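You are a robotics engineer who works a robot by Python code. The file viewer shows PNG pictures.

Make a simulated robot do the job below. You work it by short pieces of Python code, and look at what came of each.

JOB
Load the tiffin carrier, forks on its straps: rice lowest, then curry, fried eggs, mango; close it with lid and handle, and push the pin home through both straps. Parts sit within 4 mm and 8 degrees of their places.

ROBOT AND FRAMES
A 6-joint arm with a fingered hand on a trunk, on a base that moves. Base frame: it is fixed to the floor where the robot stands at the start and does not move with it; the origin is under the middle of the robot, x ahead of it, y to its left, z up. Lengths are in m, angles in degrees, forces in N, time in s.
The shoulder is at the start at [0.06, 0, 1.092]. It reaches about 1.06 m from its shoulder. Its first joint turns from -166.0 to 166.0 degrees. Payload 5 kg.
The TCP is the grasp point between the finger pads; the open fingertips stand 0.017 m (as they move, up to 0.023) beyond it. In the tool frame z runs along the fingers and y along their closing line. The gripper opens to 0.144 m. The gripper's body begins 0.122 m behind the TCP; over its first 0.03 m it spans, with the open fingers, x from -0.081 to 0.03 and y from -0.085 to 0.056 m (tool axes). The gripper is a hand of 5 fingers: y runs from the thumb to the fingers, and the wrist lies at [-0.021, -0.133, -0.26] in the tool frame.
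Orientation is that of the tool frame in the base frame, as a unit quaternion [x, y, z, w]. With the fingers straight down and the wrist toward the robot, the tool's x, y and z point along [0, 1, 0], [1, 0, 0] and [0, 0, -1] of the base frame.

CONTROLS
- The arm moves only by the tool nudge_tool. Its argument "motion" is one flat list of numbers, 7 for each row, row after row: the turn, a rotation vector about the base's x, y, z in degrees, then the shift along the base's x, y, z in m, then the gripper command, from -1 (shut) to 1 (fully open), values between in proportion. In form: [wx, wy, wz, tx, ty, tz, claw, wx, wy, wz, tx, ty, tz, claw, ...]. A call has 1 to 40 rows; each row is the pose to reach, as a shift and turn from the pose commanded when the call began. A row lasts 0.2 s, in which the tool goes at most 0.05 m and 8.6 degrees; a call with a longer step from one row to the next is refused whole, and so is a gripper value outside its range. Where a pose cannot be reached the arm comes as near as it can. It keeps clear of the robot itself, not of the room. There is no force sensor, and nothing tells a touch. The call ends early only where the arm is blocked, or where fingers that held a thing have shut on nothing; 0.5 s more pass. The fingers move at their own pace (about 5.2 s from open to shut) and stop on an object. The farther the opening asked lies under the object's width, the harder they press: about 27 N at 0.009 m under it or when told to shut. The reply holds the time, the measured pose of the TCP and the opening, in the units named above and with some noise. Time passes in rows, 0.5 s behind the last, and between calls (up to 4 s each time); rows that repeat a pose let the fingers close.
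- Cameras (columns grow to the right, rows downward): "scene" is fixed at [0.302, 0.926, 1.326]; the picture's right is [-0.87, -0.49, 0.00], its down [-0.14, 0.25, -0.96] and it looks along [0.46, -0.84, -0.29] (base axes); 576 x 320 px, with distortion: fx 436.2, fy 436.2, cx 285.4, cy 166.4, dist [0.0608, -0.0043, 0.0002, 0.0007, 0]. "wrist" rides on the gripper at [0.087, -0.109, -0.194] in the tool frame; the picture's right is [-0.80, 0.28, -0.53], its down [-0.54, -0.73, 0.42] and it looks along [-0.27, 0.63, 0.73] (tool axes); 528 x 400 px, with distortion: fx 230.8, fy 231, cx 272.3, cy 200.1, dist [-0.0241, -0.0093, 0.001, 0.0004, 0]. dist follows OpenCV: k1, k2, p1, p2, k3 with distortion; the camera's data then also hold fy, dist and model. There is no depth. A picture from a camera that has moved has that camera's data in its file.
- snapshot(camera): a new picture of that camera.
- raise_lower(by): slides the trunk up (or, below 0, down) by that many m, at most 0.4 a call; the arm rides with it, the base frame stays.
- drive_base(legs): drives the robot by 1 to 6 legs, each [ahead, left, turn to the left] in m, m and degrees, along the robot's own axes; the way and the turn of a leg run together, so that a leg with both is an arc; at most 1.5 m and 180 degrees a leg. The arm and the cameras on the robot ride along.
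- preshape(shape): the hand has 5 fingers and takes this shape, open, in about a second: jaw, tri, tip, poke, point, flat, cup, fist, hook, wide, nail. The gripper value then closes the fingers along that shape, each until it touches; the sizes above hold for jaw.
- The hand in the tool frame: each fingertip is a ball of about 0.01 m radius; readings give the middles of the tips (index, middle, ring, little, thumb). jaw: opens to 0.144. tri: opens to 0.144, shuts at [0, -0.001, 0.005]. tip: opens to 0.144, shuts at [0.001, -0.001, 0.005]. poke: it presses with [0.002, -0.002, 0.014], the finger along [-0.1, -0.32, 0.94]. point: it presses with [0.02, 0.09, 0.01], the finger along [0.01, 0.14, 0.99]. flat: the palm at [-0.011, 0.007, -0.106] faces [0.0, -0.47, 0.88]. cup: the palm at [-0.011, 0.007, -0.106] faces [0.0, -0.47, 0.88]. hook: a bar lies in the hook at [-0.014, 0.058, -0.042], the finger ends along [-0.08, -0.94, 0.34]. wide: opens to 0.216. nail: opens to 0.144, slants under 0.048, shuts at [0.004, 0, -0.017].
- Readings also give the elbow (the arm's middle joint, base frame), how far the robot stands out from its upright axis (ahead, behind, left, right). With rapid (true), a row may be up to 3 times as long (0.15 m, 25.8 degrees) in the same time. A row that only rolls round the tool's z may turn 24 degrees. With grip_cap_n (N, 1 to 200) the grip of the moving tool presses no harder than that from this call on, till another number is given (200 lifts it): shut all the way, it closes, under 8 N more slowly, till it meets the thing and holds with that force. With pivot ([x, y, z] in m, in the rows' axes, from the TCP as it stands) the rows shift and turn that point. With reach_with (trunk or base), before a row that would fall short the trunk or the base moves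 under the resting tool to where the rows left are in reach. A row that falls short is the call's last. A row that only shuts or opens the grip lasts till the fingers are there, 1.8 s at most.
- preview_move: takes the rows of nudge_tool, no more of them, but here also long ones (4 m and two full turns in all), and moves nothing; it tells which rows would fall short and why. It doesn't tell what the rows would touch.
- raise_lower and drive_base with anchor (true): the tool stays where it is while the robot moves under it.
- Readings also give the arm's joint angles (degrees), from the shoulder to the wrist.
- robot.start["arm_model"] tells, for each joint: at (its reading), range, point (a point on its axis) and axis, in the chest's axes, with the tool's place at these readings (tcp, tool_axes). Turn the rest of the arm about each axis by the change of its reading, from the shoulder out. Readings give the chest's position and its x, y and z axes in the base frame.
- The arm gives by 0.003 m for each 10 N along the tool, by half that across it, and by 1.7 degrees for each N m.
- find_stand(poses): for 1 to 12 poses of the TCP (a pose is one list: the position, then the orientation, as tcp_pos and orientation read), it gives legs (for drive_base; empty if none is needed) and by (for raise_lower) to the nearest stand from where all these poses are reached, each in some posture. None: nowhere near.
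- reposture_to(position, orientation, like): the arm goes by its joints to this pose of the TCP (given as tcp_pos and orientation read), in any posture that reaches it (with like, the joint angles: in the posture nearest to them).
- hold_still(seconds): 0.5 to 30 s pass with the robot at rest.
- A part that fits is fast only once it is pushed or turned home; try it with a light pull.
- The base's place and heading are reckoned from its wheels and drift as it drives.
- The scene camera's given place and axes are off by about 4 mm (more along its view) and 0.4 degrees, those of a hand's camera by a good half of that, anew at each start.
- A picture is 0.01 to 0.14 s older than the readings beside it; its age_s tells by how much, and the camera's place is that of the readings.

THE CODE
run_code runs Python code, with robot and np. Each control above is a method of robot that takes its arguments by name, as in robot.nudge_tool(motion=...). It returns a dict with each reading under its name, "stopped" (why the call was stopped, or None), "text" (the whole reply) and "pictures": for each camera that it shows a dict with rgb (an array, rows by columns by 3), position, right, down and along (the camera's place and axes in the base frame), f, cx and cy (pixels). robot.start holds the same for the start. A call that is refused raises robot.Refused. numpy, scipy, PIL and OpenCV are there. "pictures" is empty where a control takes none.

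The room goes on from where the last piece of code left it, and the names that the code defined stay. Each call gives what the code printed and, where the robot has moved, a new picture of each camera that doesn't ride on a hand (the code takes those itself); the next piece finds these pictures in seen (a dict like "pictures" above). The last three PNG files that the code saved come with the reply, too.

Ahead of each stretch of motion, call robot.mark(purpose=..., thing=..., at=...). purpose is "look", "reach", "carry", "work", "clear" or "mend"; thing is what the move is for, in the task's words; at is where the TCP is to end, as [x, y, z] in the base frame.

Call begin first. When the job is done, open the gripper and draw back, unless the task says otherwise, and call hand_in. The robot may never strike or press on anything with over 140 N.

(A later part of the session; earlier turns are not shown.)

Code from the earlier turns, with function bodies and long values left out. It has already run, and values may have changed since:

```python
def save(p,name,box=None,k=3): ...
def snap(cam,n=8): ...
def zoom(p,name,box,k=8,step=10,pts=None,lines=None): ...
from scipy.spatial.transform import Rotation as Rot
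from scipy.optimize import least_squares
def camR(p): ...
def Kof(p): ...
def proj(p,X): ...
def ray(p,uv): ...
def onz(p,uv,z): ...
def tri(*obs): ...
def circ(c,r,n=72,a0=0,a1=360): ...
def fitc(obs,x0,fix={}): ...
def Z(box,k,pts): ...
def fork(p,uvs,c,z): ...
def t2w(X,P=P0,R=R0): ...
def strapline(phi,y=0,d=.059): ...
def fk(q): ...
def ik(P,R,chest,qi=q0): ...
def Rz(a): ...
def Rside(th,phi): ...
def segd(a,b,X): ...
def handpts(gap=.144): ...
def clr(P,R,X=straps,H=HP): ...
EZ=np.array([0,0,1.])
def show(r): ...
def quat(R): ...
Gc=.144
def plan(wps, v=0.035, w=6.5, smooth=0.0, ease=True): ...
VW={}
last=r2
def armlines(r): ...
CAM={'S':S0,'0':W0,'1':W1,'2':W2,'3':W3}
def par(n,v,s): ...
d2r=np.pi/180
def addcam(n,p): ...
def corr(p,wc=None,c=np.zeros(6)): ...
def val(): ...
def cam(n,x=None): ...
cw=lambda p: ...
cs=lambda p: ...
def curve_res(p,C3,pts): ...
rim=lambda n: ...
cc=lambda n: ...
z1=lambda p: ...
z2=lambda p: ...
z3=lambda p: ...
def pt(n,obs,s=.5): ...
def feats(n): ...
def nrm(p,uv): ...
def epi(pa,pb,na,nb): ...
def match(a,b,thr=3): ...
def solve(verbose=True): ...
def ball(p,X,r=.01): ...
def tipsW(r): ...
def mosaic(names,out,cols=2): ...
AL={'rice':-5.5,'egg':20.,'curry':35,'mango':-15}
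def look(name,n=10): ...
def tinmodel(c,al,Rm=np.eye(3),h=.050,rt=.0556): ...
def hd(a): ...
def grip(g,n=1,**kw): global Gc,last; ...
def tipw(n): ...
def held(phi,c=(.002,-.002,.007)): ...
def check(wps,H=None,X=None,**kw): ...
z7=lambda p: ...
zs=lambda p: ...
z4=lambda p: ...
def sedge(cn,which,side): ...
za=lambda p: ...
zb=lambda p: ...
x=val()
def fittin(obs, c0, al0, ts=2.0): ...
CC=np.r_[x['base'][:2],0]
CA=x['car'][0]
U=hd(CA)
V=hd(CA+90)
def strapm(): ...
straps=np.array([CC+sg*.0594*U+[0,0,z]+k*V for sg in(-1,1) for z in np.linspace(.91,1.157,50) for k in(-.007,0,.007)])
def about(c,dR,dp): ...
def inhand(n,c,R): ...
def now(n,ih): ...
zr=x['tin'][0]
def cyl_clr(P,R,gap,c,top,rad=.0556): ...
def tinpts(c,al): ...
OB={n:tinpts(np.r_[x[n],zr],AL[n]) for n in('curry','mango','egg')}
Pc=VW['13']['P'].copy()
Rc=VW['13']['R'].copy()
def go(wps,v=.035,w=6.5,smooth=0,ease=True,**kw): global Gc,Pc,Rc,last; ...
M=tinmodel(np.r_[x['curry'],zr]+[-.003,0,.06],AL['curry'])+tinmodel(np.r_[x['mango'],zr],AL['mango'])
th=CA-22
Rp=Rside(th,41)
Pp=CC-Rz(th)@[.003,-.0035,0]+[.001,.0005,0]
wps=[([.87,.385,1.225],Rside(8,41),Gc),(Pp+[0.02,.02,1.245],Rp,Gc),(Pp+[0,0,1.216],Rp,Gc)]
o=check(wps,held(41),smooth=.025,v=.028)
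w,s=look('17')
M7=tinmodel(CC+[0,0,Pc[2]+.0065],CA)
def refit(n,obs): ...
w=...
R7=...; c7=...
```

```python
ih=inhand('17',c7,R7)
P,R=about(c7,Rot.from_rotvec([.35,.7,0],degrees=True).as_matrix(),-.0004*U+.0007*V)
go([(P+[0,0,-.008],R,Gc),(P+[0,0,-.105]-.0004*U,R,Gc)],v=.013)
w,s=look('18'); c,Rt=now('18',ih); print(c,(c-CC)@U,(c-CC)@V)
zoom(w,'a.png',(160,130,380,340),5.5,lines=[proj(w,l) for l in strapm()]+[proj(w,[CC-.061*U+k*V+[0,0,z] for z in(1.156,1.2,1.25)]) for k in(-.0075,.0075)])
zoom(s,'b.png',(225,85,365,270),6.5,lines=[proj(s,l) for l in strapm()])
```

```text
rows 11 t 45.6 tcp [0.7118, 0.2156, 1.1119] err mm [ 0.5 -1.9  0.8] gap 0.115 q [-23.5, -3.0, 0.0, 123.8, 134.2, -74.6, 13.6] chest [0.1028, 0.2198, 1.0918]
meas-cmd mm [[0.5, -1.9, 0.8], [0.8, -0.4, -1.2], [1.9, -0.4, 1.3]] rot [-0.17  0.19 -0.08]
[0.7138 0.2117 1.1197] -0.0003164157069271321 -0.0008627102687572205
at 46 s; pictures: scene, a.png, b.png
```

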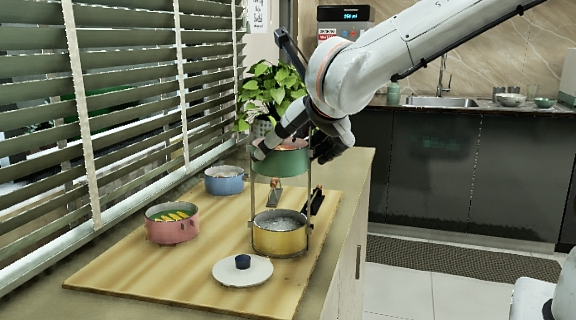

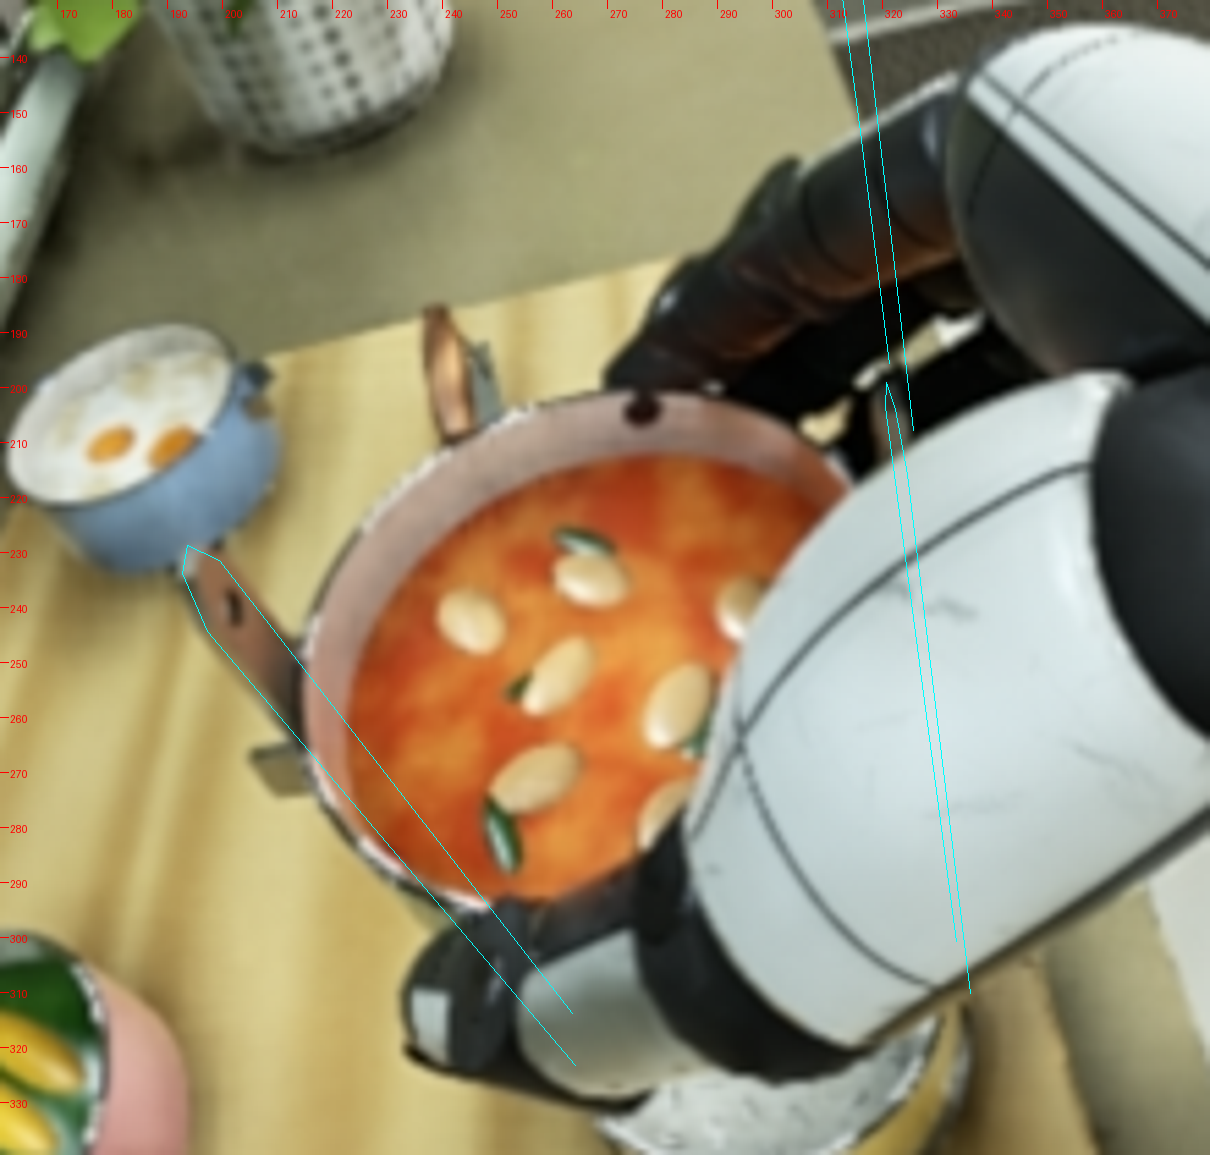

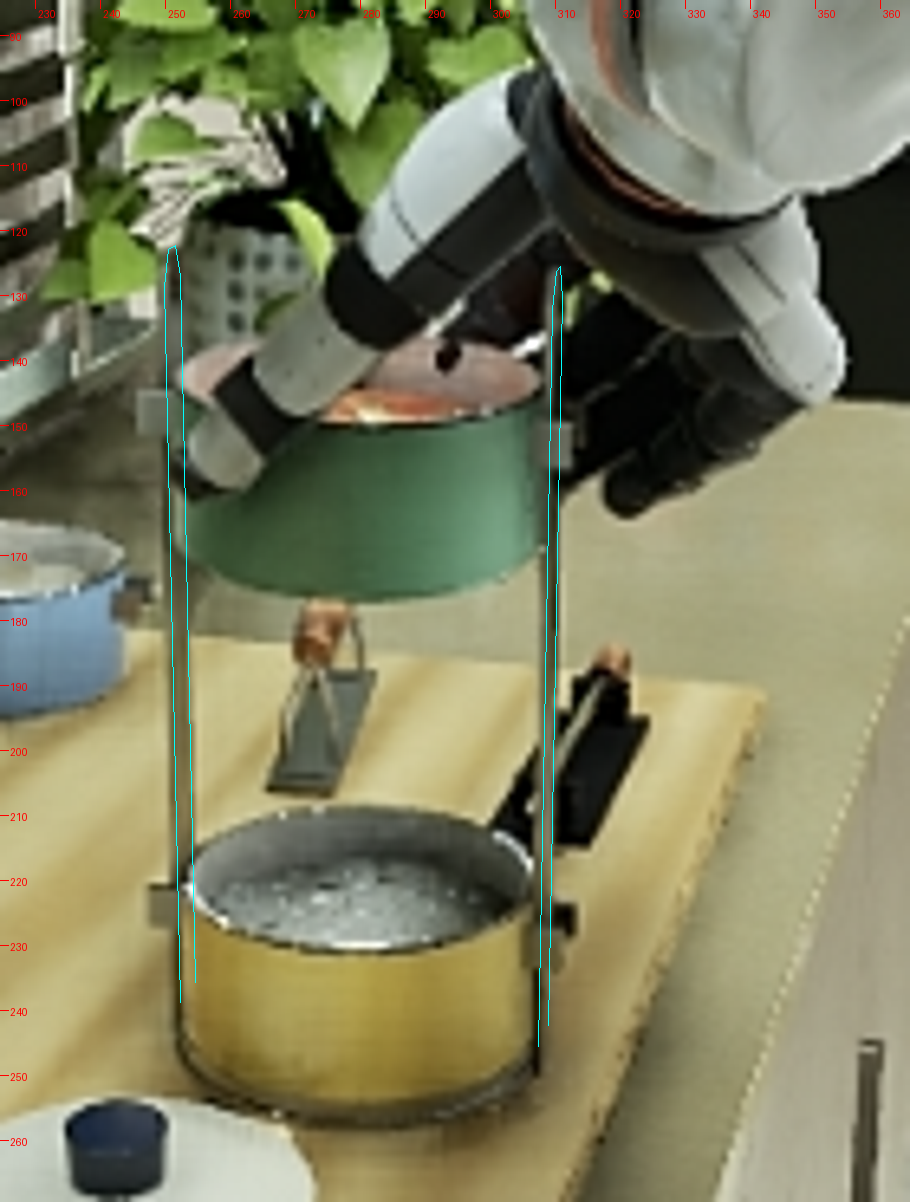

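```python
go([(Pc+[0,0,-.05]+.0003*V,Rc,Gc)],v=.011)
assert abs(last['tcp_pos'][2]-Pc[2])<.003
go([(Pc+[0,0,-.062],Rc,Gc)],v=.012)
w,s=look('19'); c,Rt=now('19',ih); print(c,(c-CC)@U,(c-CC)@V)
def seat(w,s,z,out='a.png'):
    zoom(w,'/tmp/z/a.bmp',(180,150,350,320),4.2,lines=[proj(w,circ(CC+[0,0,z],.0556))]+[proj(w,l) for l in strapm()])
    v=int(proj(s,CC+[0,0,z])[1]); zoom(s,'/tmp/z/b.bmp',(238,v-25,323,v+60),8.4,lines=[proj(s,circ(CC+[0,0,z],.0556))]); mosaic(['/tmp/z/a.bmp','/tmp/z/b.bmp'],out)
seat(w,s,1.0077)
```

```text
rows 7 t 47.4 tcp [0.7114, 0.2159, 1.0604] err mm [ 0.2 -1.9 -0.7] gap 0.115 q [-23.5, 1.3, 0.0, 127.2, 129.2, -71.0, 20.6] chest [0.1028, 0.2198, 1.0918]
rows 8 t 49.3 tcp [0.7115, 0.2164, 1.001] err mm [ 0.3 -1.4  1.9] gap 0.1149 q [-23.6, 8.1, 0.0, 129.7, 122.7, -67.9, 30.0] chest [0.1027, 0.2199, 1.0919]
meas-cmd mm [[0.3, -1.4, 1.9], [0.4, -0.3, 0.9], [2.1, 0.1, 2.2]] rot [-0.3   0.18  0.01]
[0.7137 0.2123 1.0086] -0.00032208006220590235 -0.000286490939532841
at 49 s; pictures: scene, a.png
```

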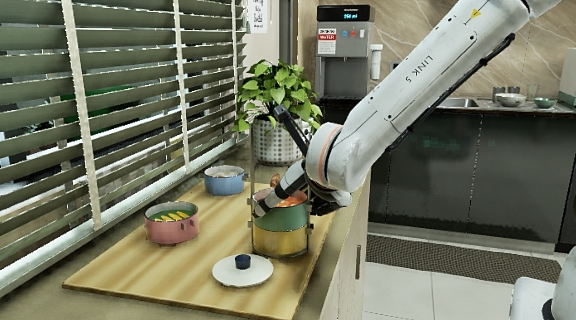

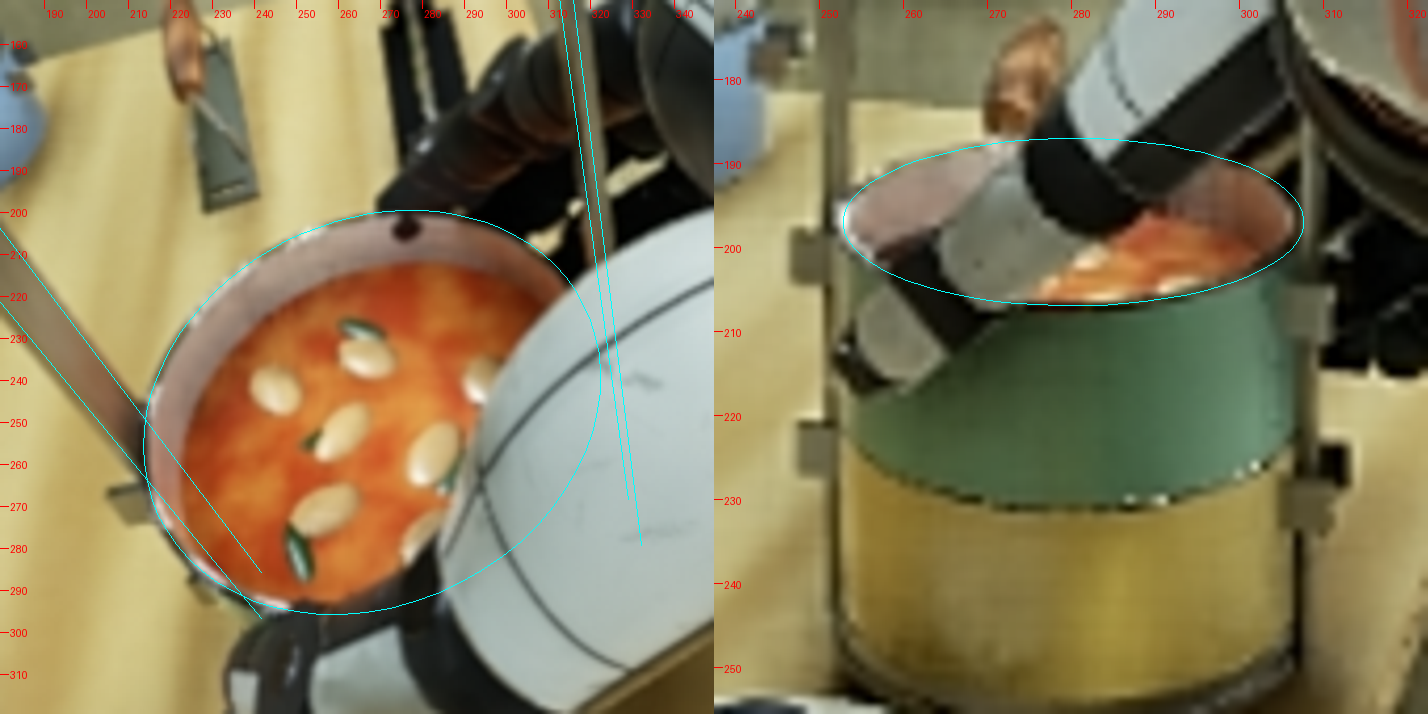

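```python
robot.mark(purpose='clear',thing='curry tin',at=[.70,.215,1.22])
grip(.13)
w,s=look('20'); seat(w,s,1.0077)
HC=np.array([.864,-.017,.925])
def crops(X,views,out,half=.1,size=460,cols=3,model=None):
    ns=[]; info={}
    for k,n in enumerate(views):
        p=cam(n) if n in CAM else cw(VW[n]['W']); u=proj(p,X); d=((X-p['position'])@p['along']); h=int(half/d*p['f'])
        box=(int(u[0])-h,int(u[1])-h,int(u[0])+h,int(u[1])+h); kk=size/(2*h); f='/tmp/z/c%d.bmp'%k
        zoom(p,f,box,kk+1e-9,0,lines=[proj(p,l) for l in model] if model else None); ns.append(f); info[n]=(box,kk,(k%cols*size,k//cols*size))
    mosaic(ns,out,cols); return info
def cz(info,n,pts): b,k,o=info[n]; return Z(b,k,[(a-o[0],c-o[1]) for a,c in pts])
IH=crops(HC,['S','0','1','11','19','14'],'b.png',.075)
IP=crops(np.array([.755,-.025,.92]),['S','0','1','4','13','6'],'c.png',.1)
```

```text
t 50.7 None gap 0.1305 tips [[0.0083, 0.0747, 0.0061], [-0.016, 0.0748, 0.0067], [-0.0391, 0.076, -0.0008], [-0.0595, 0.075, -0.0243], [0.0003, -0.0765, 0.0036]] err [-0.  -0.5 -1.2]
meas-cmd mm [[-0.0, -0.5, -1.2], [-0.5, 0.9, -1.3], [1.7, 0.2, -0.1]] rot [-0.16  0.2  -0.07]
at 51 s; pictures: scene, a.png, b.png, c.png
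```

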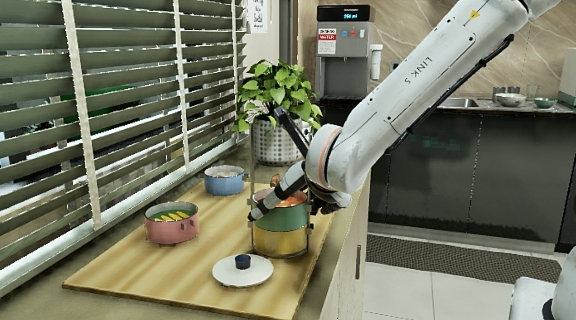

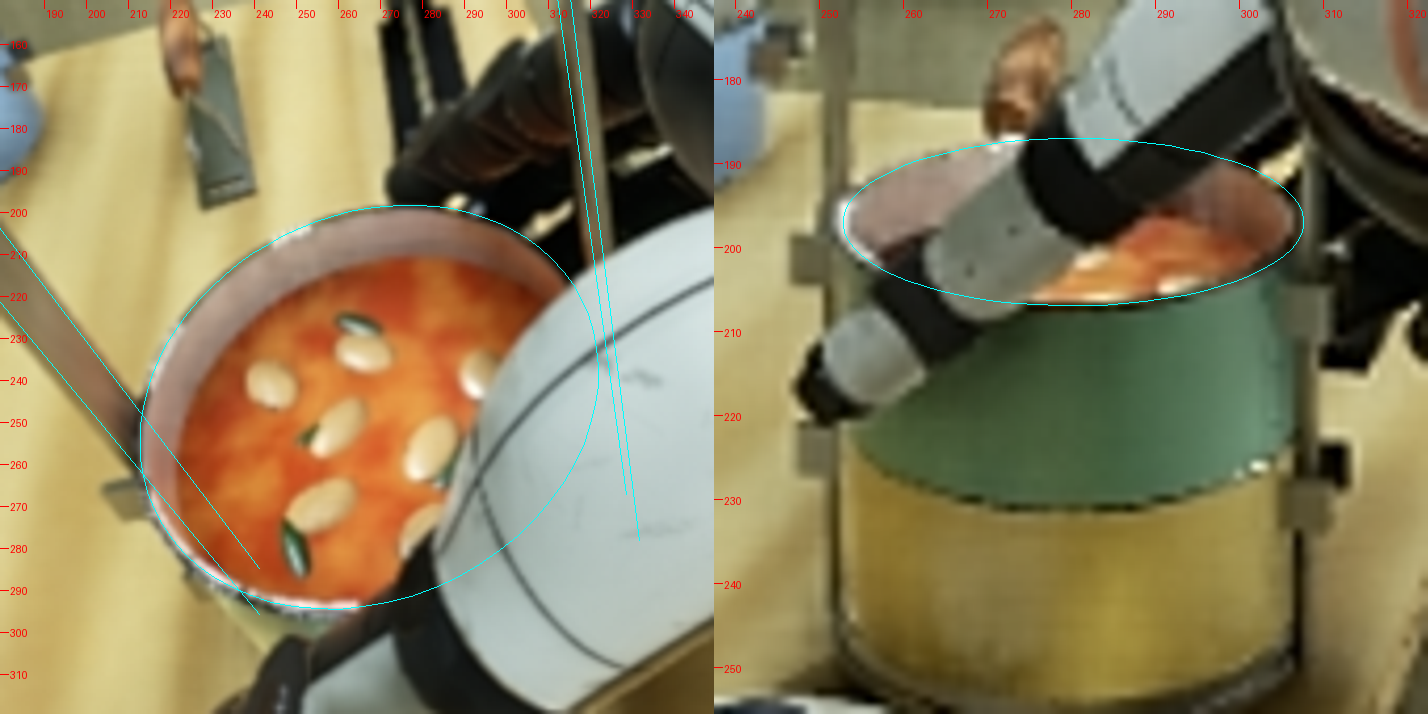

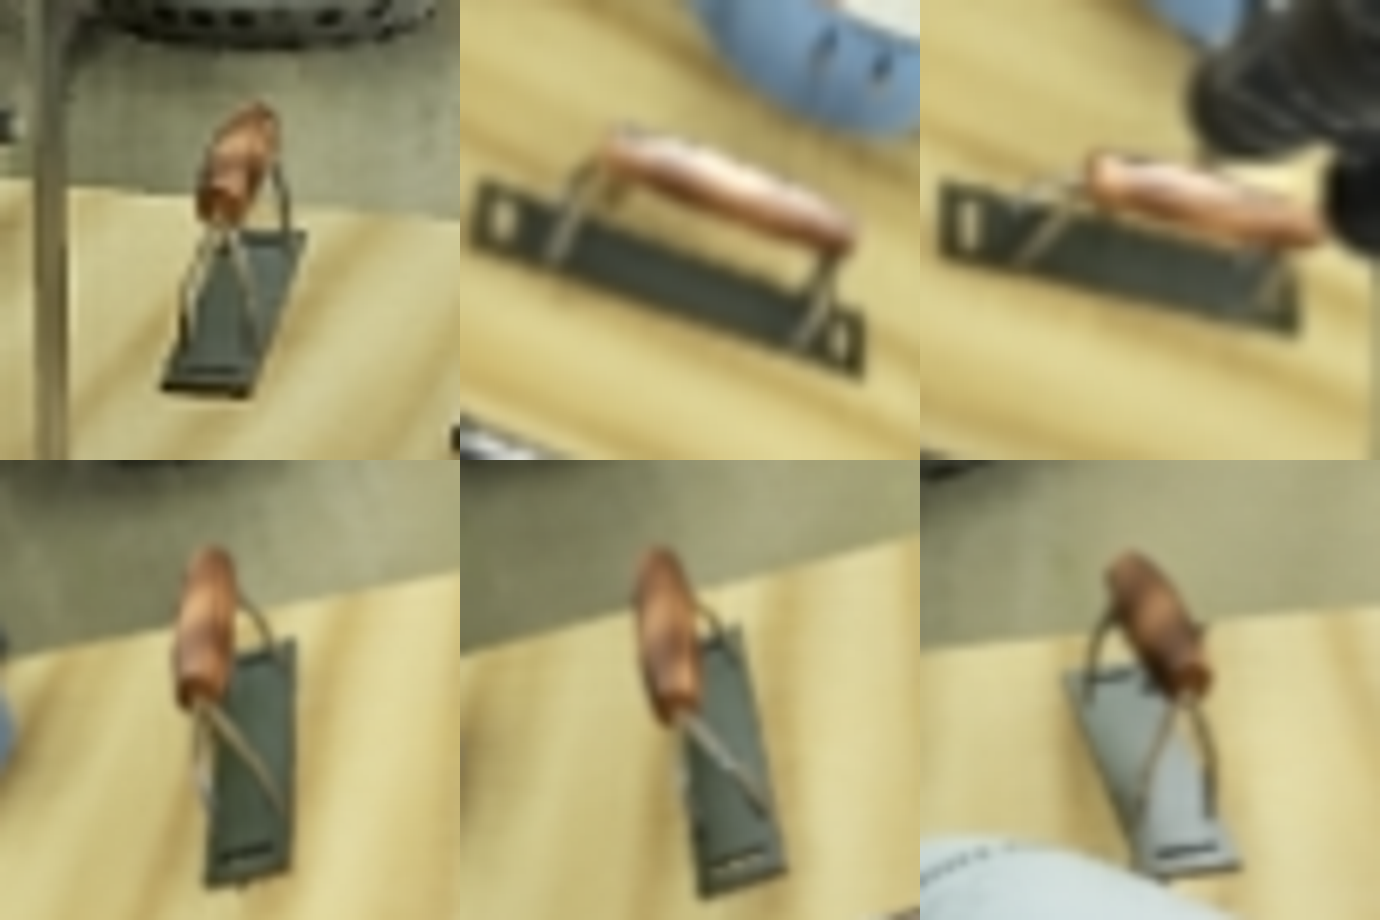

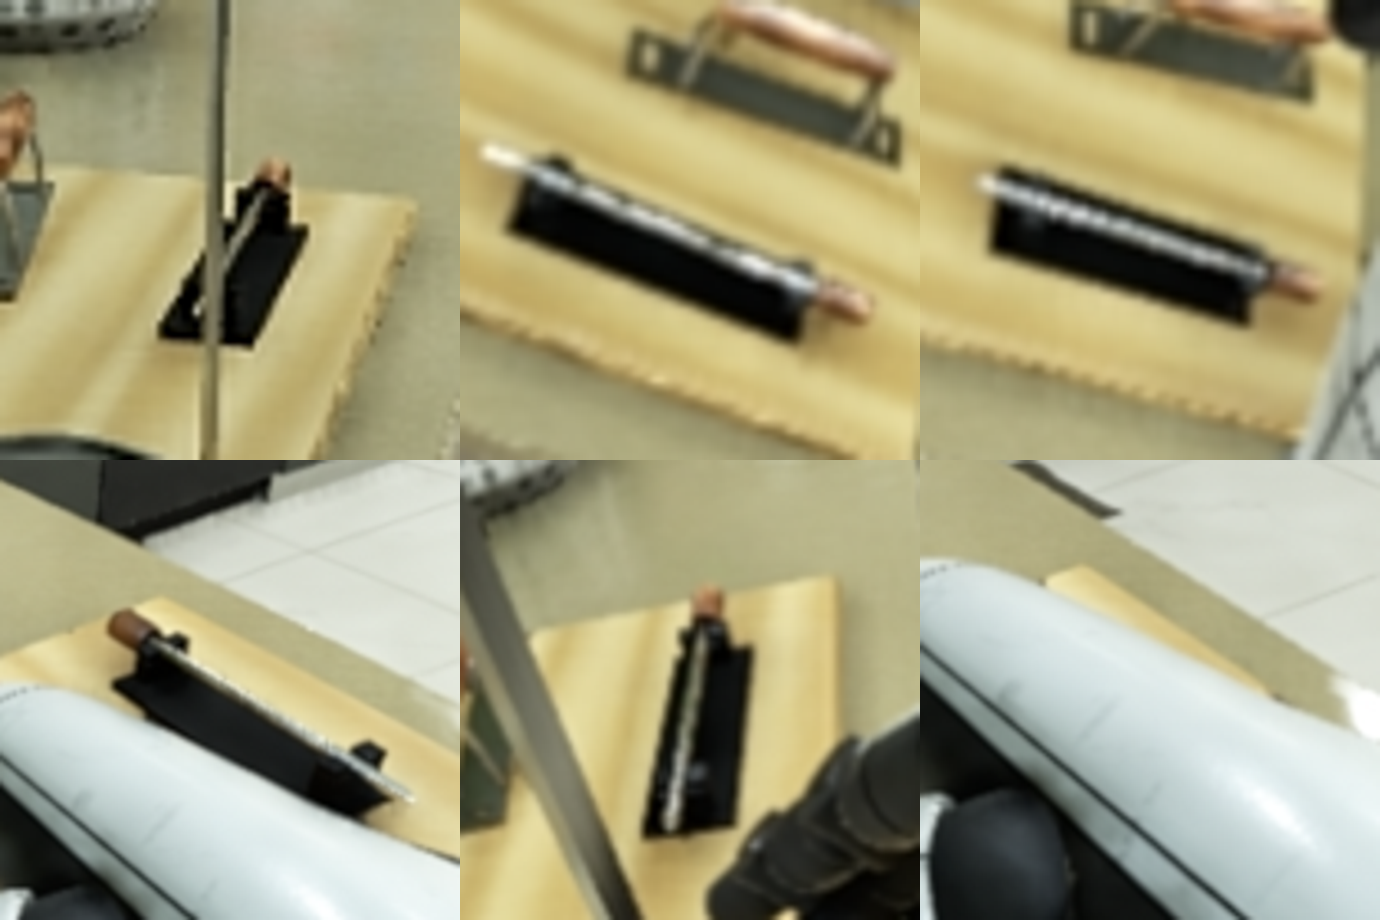

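```python
gc=lambda n: cam(n) if n in CAM else cw(VW[n]['W'])
def trim(I,d): X,e=tri(*[(gc(n),cz(I,n,[u])[0]) for n,u in d.items()]); print(X,e); return X
h1=trim(IH,{'S':(250,392),'0':(471,245),'1':(938,256),'11':(293,871),'19':(788,872),'14':(1242,864)})
h2=trim(IH,{'S':(161,385),'0':(485,179),'1':(940,182),'11':(205,885),'19':(701,896)})
h3=trim(IH,{'S':(307,232),'0':(864,378),'1':(1301,334),'11':(297,638),'19':(741,623)})
ga=trim(IH,{'S':(220,204),'0':(603,152),'1':(1092,180),'11':(198,692),'19':(677,706),'14':(1188,682)})
gb=trim(IH,{'S':(259,121),'0':(852,236),'1':(1320,228),'11':(213,564),'19':(659,563),'14':(1127,570)})
s1=trim(IH,{'0':(503,220),'1':(968,224),'11':(248,855),'19':(742,862),'14':(1187,852)})
print('slot2',onz(gc('0'),cz(IH,'0',[(841,340)])[0],s1[2]))
print('axis',np.degrees(np.arctan2(*(h1-h3)[[1,0]])),np.linalg.norm(h1-h3),np.linalg.norm(h1-h2),'grip',(ga+gb)/2,np.degrees(np.arctan2(*(ga-gb)[[1,0]])),np.linalg.norm(ga-gb),(h2+h3)/2)
pa=trim(IP,{'0':(482,150),'1':(977,181),'4':(416,801),'13':(669,830),'S':(196,313)})
pb=trim(IP,{'0':(870,309),'1':(1320,289),'4':(120,621),'13':(709,597),'S':(277,170)})
pcx=trim(IP,{'0':(818,290),'1':(1270,275),'4':(147,638)})
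print('pin',np.degrees(np.arctan2(*(pa-pb)[[1,0]])),np.linalg.norm(pa-pb),np.linalg.norm(pcx-pb))
HG=(ga+gb)/2; ha=hd(111)
hpts=np.array([HG+t*ha+.0095*(np.cos(a)*EZ+np.sin(a)*hd(21)) for t in np.linspace(-.04,.04,9) for a in np.linspace(0,6.28,12)])
for th_,ph in[(14,41),(14,43),(18,43),(10,43)]:
    R=Rside(th_,ph); P=np.r_[x['egg'],.947]-.004*hd(th_); loc=(hpts-P)@R
    q,e=ik(P,R,np.array(last['chest position']),[14,45,0,80,92,-16,-15]); pts=fk(q)[2]+last['chest position']
    print(th_,ph,'handle x max',loc[:,0].max().round(4),'clr',clr(P,R,hpts).round(4),q.round(),segd(pts[4],pts[5],straps).round(3))
```

```text
[0.826  0.041  0.9011] [-0.  -0.1 -0.3 -0.   0.1  0.4 -0.4 -0.2 -0.2  0.1 -0.   0.2]
[0.8513 0.0506 0.902 ] [ 0.  -0.2 -0.4  0.1  0.4  0.1 -0.1  0.1 -0.2  0.3]
[ 0.8782 -0.085   0.9033] [-0.  -0.4  0.  -0.2 -0.   0.5 -0.2  0.1 -0.1  0.3]
[0.8481 0.0207 0.9497] [ 0.   0.2  0.6 -0.4  0.1 -0.3  0.2  0.4  0.3  0.5  0.7 -0.1]
[ 0.8811 -0.0557  0.9502] [-0.5 -0.3  0.4  0.2 -0.4  0.3 -0.1  0.1 -0.1  0.4  0.6 -0.5]
[0.8417 0.0376 0.9028] [ 0.  -0.   0.   0.2 -0.1  0.3 -0.3  0.2  0.2 -0.3]
slot2 [ 0.8867 -0.0719  0.9028]
axis 112.51707119609499 0.13643885806886133 0.027057166147565127 grip [ 0.8646 -0.0175  0.9499] 113.31022449388547 0.0831975305730036 [ 0.8648 -0.0172  0.9027]
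[0.7315 0.0602 0.9208] [ 0.4 -0.1 -0.9  0.1 -0.9 -0.1  0.6 -0.3 -0.2 -0.3]
[ 0.7746 -0.1053  0.9217] [ 0.1  0.2 -0.6 -0.  -0.4 -0.5  0.5 -0.  -0.5 -0.3]
[ 0.7687 -0.0815  0.9208] [ 0.3 -0.1  0.1 -0.1  0.6  0.5]
pin 104.58086309622536 0.17101773784020421 0.024520615440881757
14 41 handle x max -0.0847 clr 0.0075 [ 13.  46.   0.  80.  83. -18.  -2.] 0.094
14 43 handle x max -0.0886 clr 0.012 [ 13.  46.   0.  79.  94. -18. -13.] 0.095
18 43 handle x max -0.0891 clr 0.0123 [ 15.  46.   0.  79.  88. -13. -13.] 0.107
10 43 handle x max -0.0876 clr 0.008 [ 11.  46.   0.  78.  99. -24. -12.] 0.084
at 51 s; pictures: none, as the robot has not moved
```

```python
th=15; Rg=Rside(th,43); Pg=np.r_[x['egg'],.9475]-.0055*hd(th)+.0015*hd(th+90)
X=np.vstack([straps,hpts,tinpts(CC+[0,0,1.0077],CA),OB['egg'],OB['mango']])
wps=[(Pc+[-.006,-.002,.06],Rc,.132),(Pc+[-.008,-.004,.245],Rc,.132),([.90,.05,1.225],Rside(8,43),.132),(Pg+[-.008,.003,.12],Rg,.132),(Pg+[-.002,0,.06],Rg,.132)]
o=check(wps,X=X,smooth=.022)
assert o[2:,0].min()>.008 and o[:,2].max()<1e-3 and o[:,1].min()>.03
robot.mark(purpose='reach',thing='fried eggs tin',at=Pg.tolist())
go(wps,smooth=.022)
w,s=look('21'); M=tinmodel(np.r_[x['egg'],zr],AL['egg'])
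zoom(w,'a.png',(170,150,470,400),4.5,lines=[proj(w,l) for l in M])
zoom(s,'b.png',(170,60,400,260),5,lines=[ball(s,t) for t in tipw('21')])
```

```text
24 rows; hand clr [0.004 0.009 0.012 0.013 0.026 0.029 0.041 0.058 0.074 0.071 0.068 0.073 0.09  0.113 0.136 0.151 0.144 0.132 0.122 0.11  0.082 0.053 0.032 0.025] 
 fore 0.071 ik 0.0 dq 7.1 wrist [113. -83. -50.] [144. -18.  29.]
rows 24 t 56.7 tcp [1.0171, -0.0048, 1.0092] err mm [ 3.6 -2.2  1.7] gap 0.1337 q [13.0, 40.6, 0.0, 77.9, 116.9, -18.4, -37.8] chest [0.102, 0.2184, 1.0914]
meas-cmd mm [[3.6, -2.2, 1.7], [3.1, 0.4, 0.3], [2.5, 0.6, 1.0]] rot [ 0.2   0.47 -0.01]
at 57 s; pictures: scene, a.png, b.png
```

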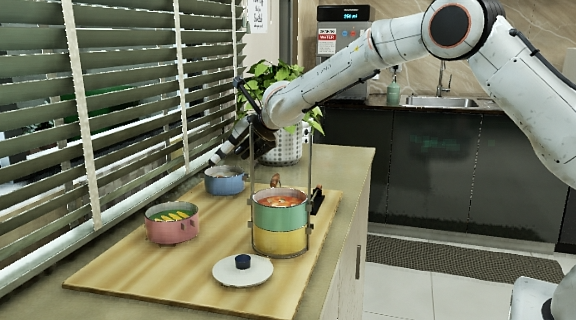

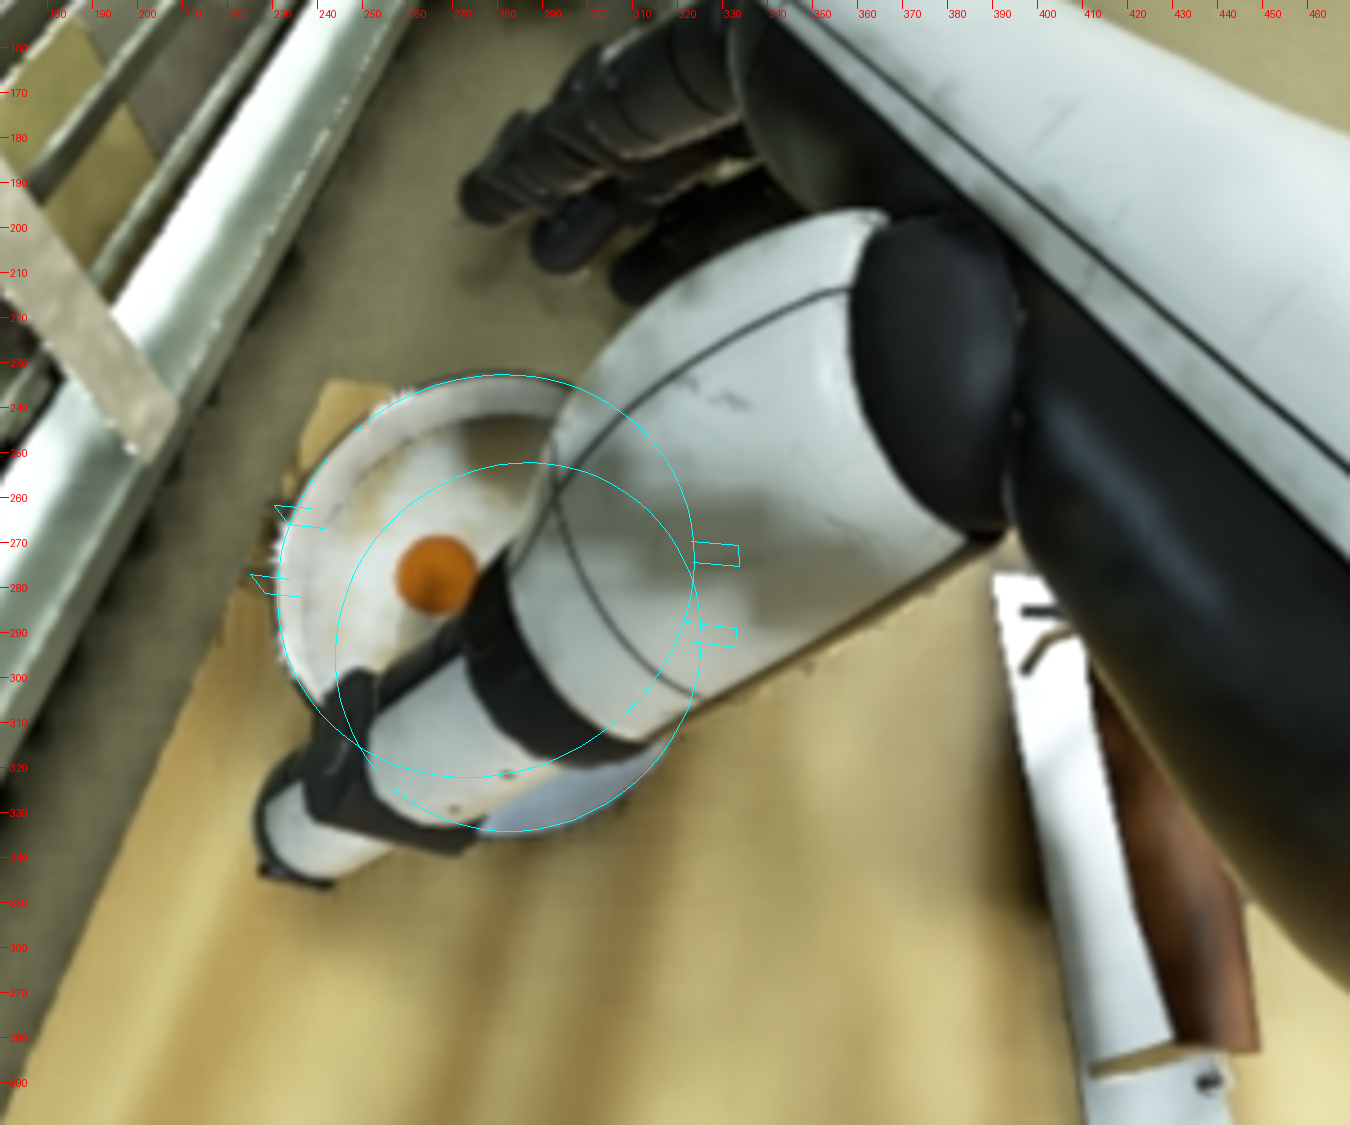

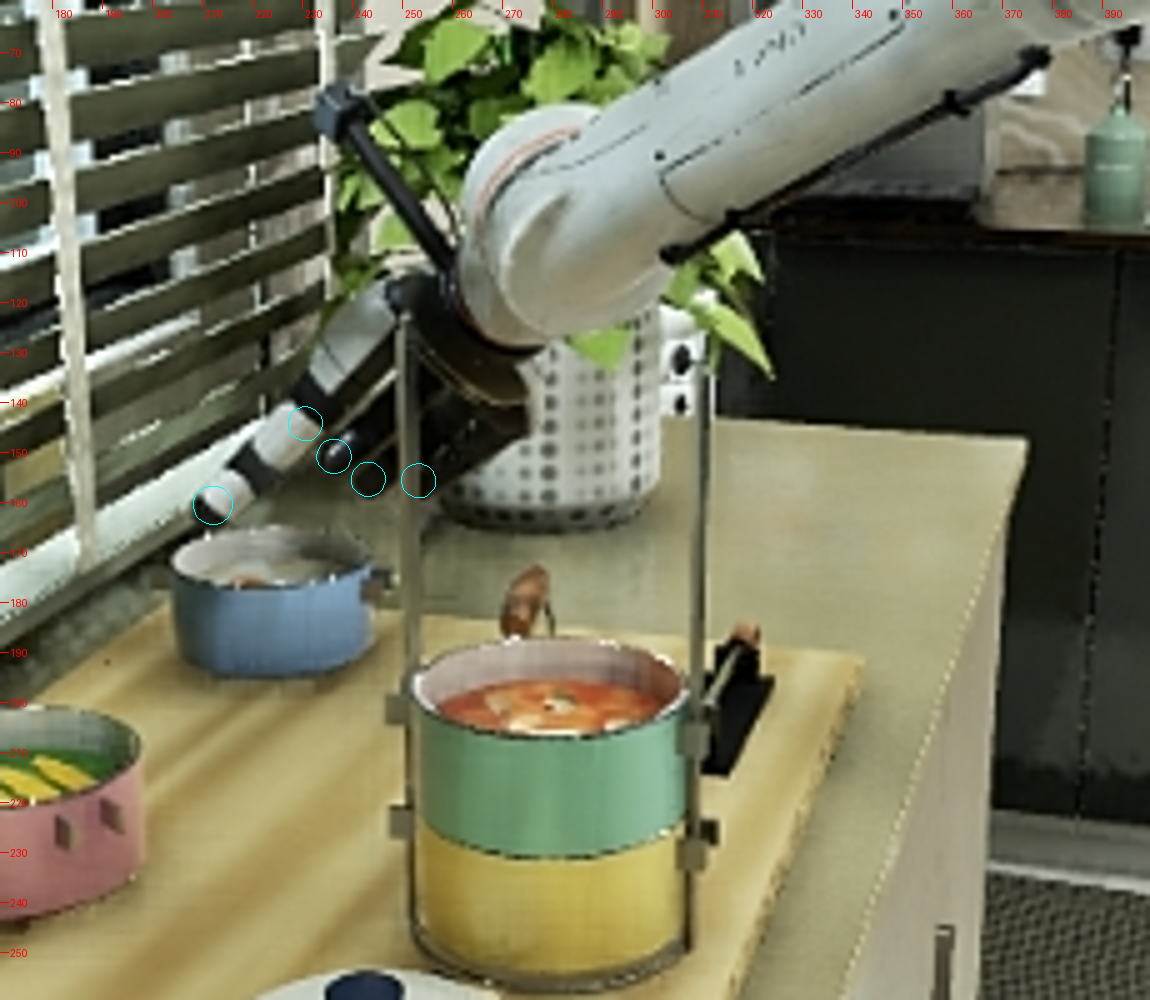

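```python
go([(Pg-[.002,-.0003,.0008],Rg,.132)],v=.016)
w,s=look('22'); print(tipw('22'))
zoom(w,'a.png',(170,150,470,400),4.5,lines=[proj(w,l) for l in M]+[proj(w,[h1,h2,h2+h3-h1,h3,h1]),proj(w,[ga,gb])])
```

```text
rows 6 t 58.3 tcp [1.0131, -0.0039, 0.9477] err mm [-0.4 -1.6  1. ] gap 0.1337 q [13.1, 45.0, 0.0, 79.9, 93.3, -16.9, -14.2] chest [0.102, 0.2183, 1.0914]
meas-cmd mm [[-0.4, -1.6, 1.0], [0.7, -0.9, -1.3], [-0.2, -0.2, -0.2]] rot [0.18 0.44 0.02]
[[ 1.044  -0.0737  0.9489]
 [ 1.027  -0.0777  0.9306]
 [ 1.0076 -0.084   0.9177]
 [ 0.9764 -0.0904  0.9197]
 [ 0.9964  0.0723  0.9436]]
at 58 s; pictures: scene, a.png
```

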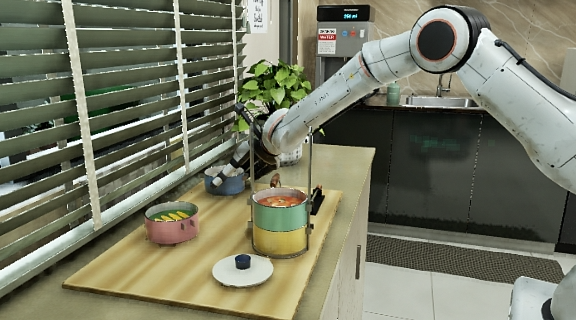

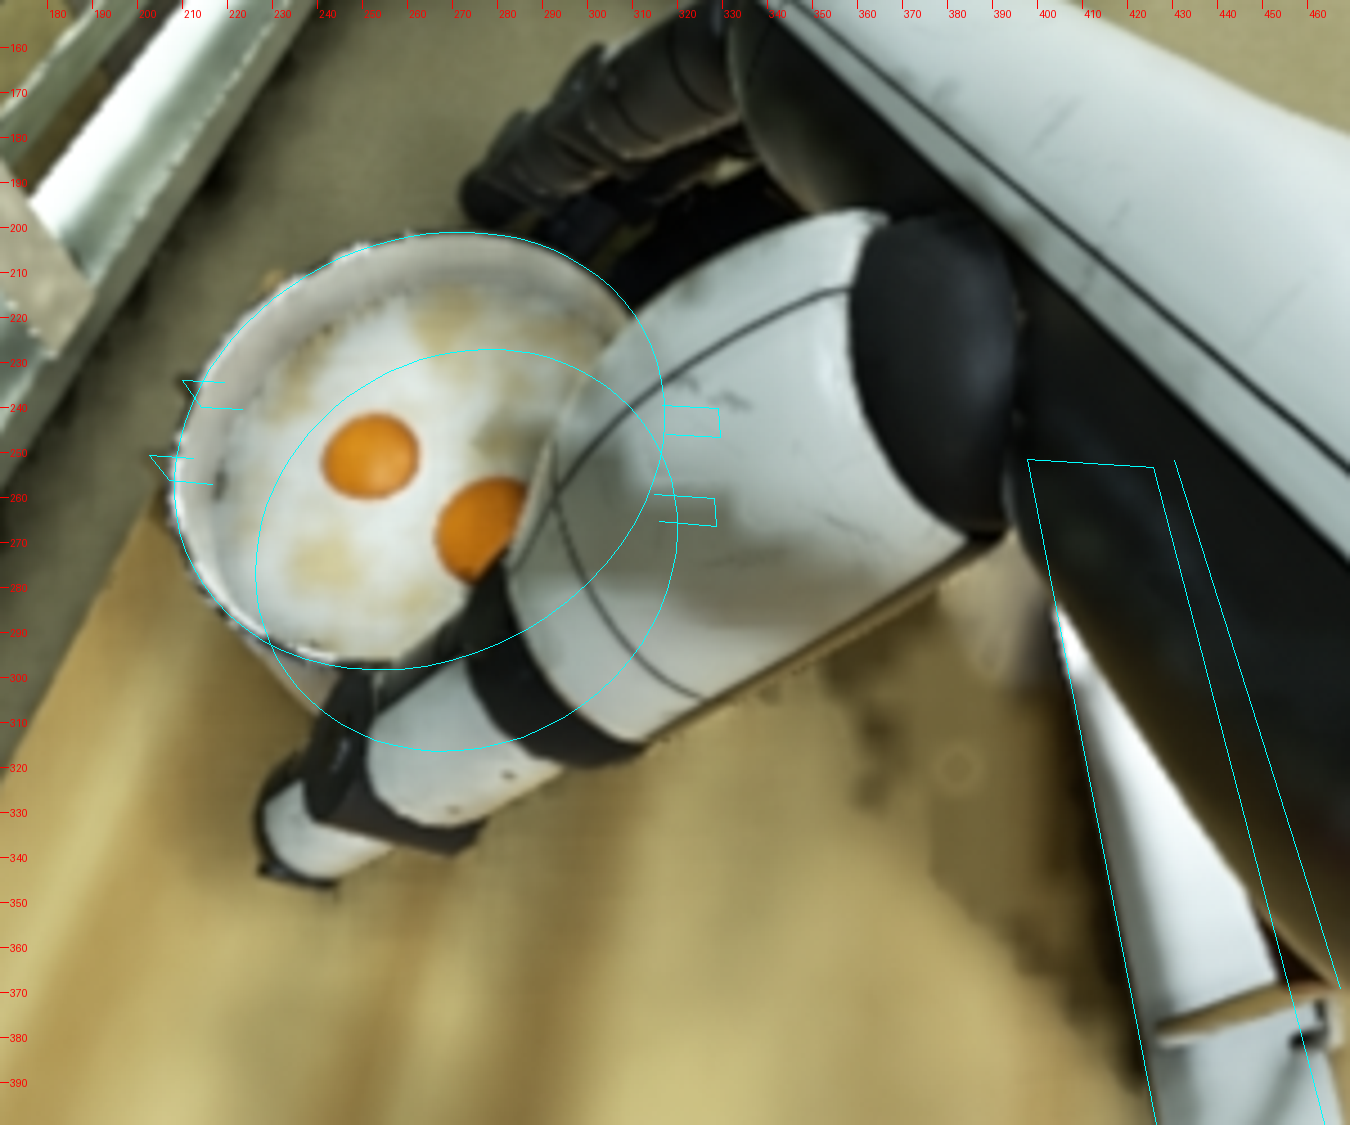

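```python
P=Pc+.003*hd(15)+.001*hd(105)
go([(P,Rc,.122),(P,Rc,.099)],ease=False); print(last['fingertips'])
robot.mark(purpose='carry',thing='fried eggs tin',at=[.71,.215,1.051])
go([(Pc+[-.002,0,.06],Rc,Gc)],v=.016)
w,s=look('23'); print(VW['23']['tips'])
M=tinmodel(np.r_[x['egg'],zr]+[-.002,0,.06],AL['egg'])
zoom(w,'a.png',(170,150,470,400),4.5,lines=[proj(w,l) for l in M]+[proj(w,[h1,h2,h2+h3-h1,h3,h1]),proj(w,[ga,gb])])
zoom(s,'b.png',(170,100,300,200),8,lines=[proj(s,l) for l in M])
```

```text
rows 6 t 60.3 tcp [1.017, -0.0013, 0.9483] err mm [ 0.8 -0.7  1.6] gap 0.1145 q [12.9, 45.4, 0.0, 79.1, 95.1, -17.2, -15.9] chest [0.1021, 0.2184, 1.0914]
[[0.0073, 0.0659, 0.0063], [-0.0167, 0.066, 0.0056], [-0.0388, 0.063, -0.0003], [-0.0609, 0.0639, -0.0192], [-0.0004, -0.0608, 0.006]]
rows 6 t 61.8 tcp [1.012, -0.0016, 1.0073] err mm [-2.2 -1.   0.6] gap 0.1146 q [13.0, 40.2, 0.0, 78.7, 115.7, -18.4, -36.6] chest [0.1022, 0.2183, 1.0914]
meas-cmd mm [[-2.2, -1.0, 0.6], [-0.9, -1.3, -1.0], [-1.1, -1.4, 0.4]] rot [0.16 0.62 0.02]
[[ 0.0073  0.0659  0.0063]
 [-0.0167  0.066   0.0056]
 [-0.0383  0.0622 -0.0005]
 [-0.0601  0.0626 -0.0188]
 [-0.0008 -0.0596  0.0056]]
at 62 s; pictures: scene, a.png, b.png
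```

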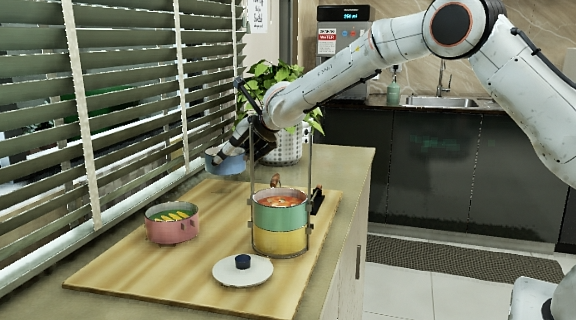

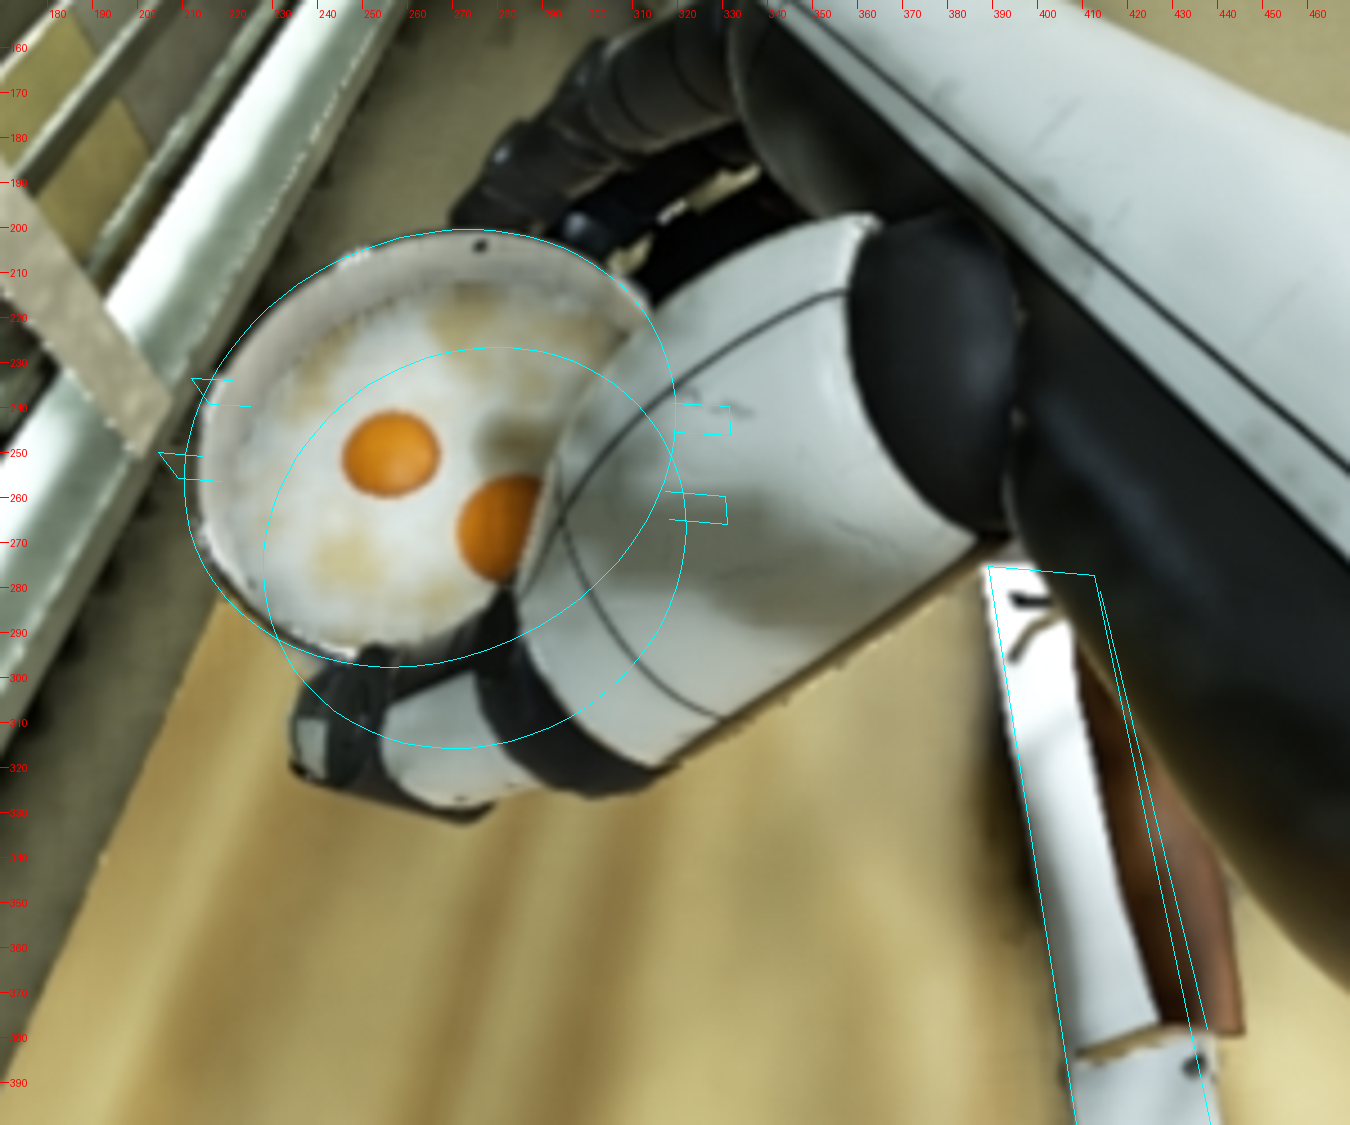

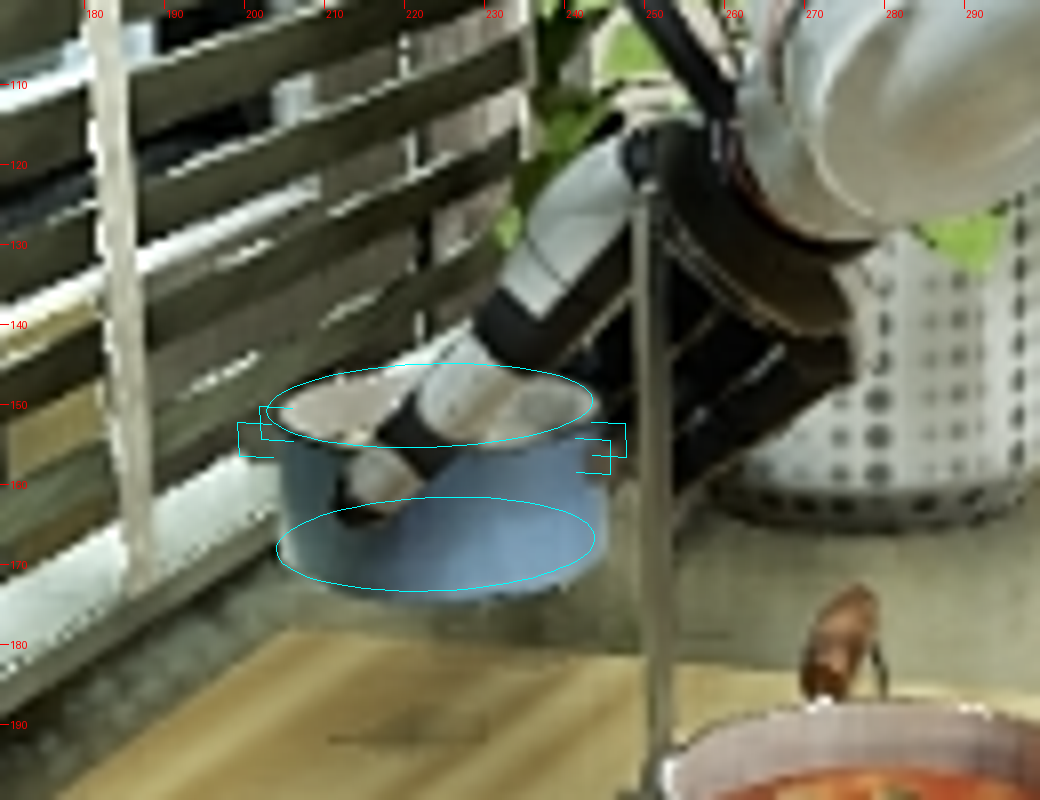

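```python
th=CA-4.5; Rp=Rside(th,43); Pp=CC-Rz(th)@[.003,-.003,0]+[.0003,.0005,0]
wps=[([.95,.04,1.225],Rside(13,43),Gc),(Pp+[0.025,-.015,1.245],Rp,Gc),(Pp+[0,0,1.217],Rp,Gc)]
o=check(wps,held(43),smooth=.025,v=.033)
assert o[:,0].min()>.004 and o[:,2].max()<1e-3
go(wps,smooth=.025,v=.033)
w,s=look('24'); M7=tinmodel(CC+[0,0,Pc[2]+.0065],CA)
zoom(w,'a.png',(190,180,380,400),5.5)
zoom(s,'b.png',(225,55,345,160),10)
```

```text
19 rows; hand clr [0.091 0.09  0.096 0.108 0.123 0.139 0.156 0.168 0.168 0.148 0.118 0.09  0.064 0.043 0.037 0.038 0.031 0.019 0.013] 
 fore 0.073 ik 0.0 dq 6.5 wrist [115. -59. -61.] [149. -19. -23.]
rows 19 t 66.9 tcp [0.711, 0.2149, 1.2153] err mm [ 0.3 -0.6 -1.7] gap 0.1146 q [-15.7, -17.7, 0.0, 121.7, 137.6, -58.6, -23.7] chest [0.1009, 0.2173, 1.0909]
meas-cmd mm [[0.3, -0.6, -1.7], [0.4, -0.0, -3.2], [-0.1, -2.2, -1.6]] rot [0.02 0.33 0.06]
at 67 s; pictures: scene, a.png, b.png
```

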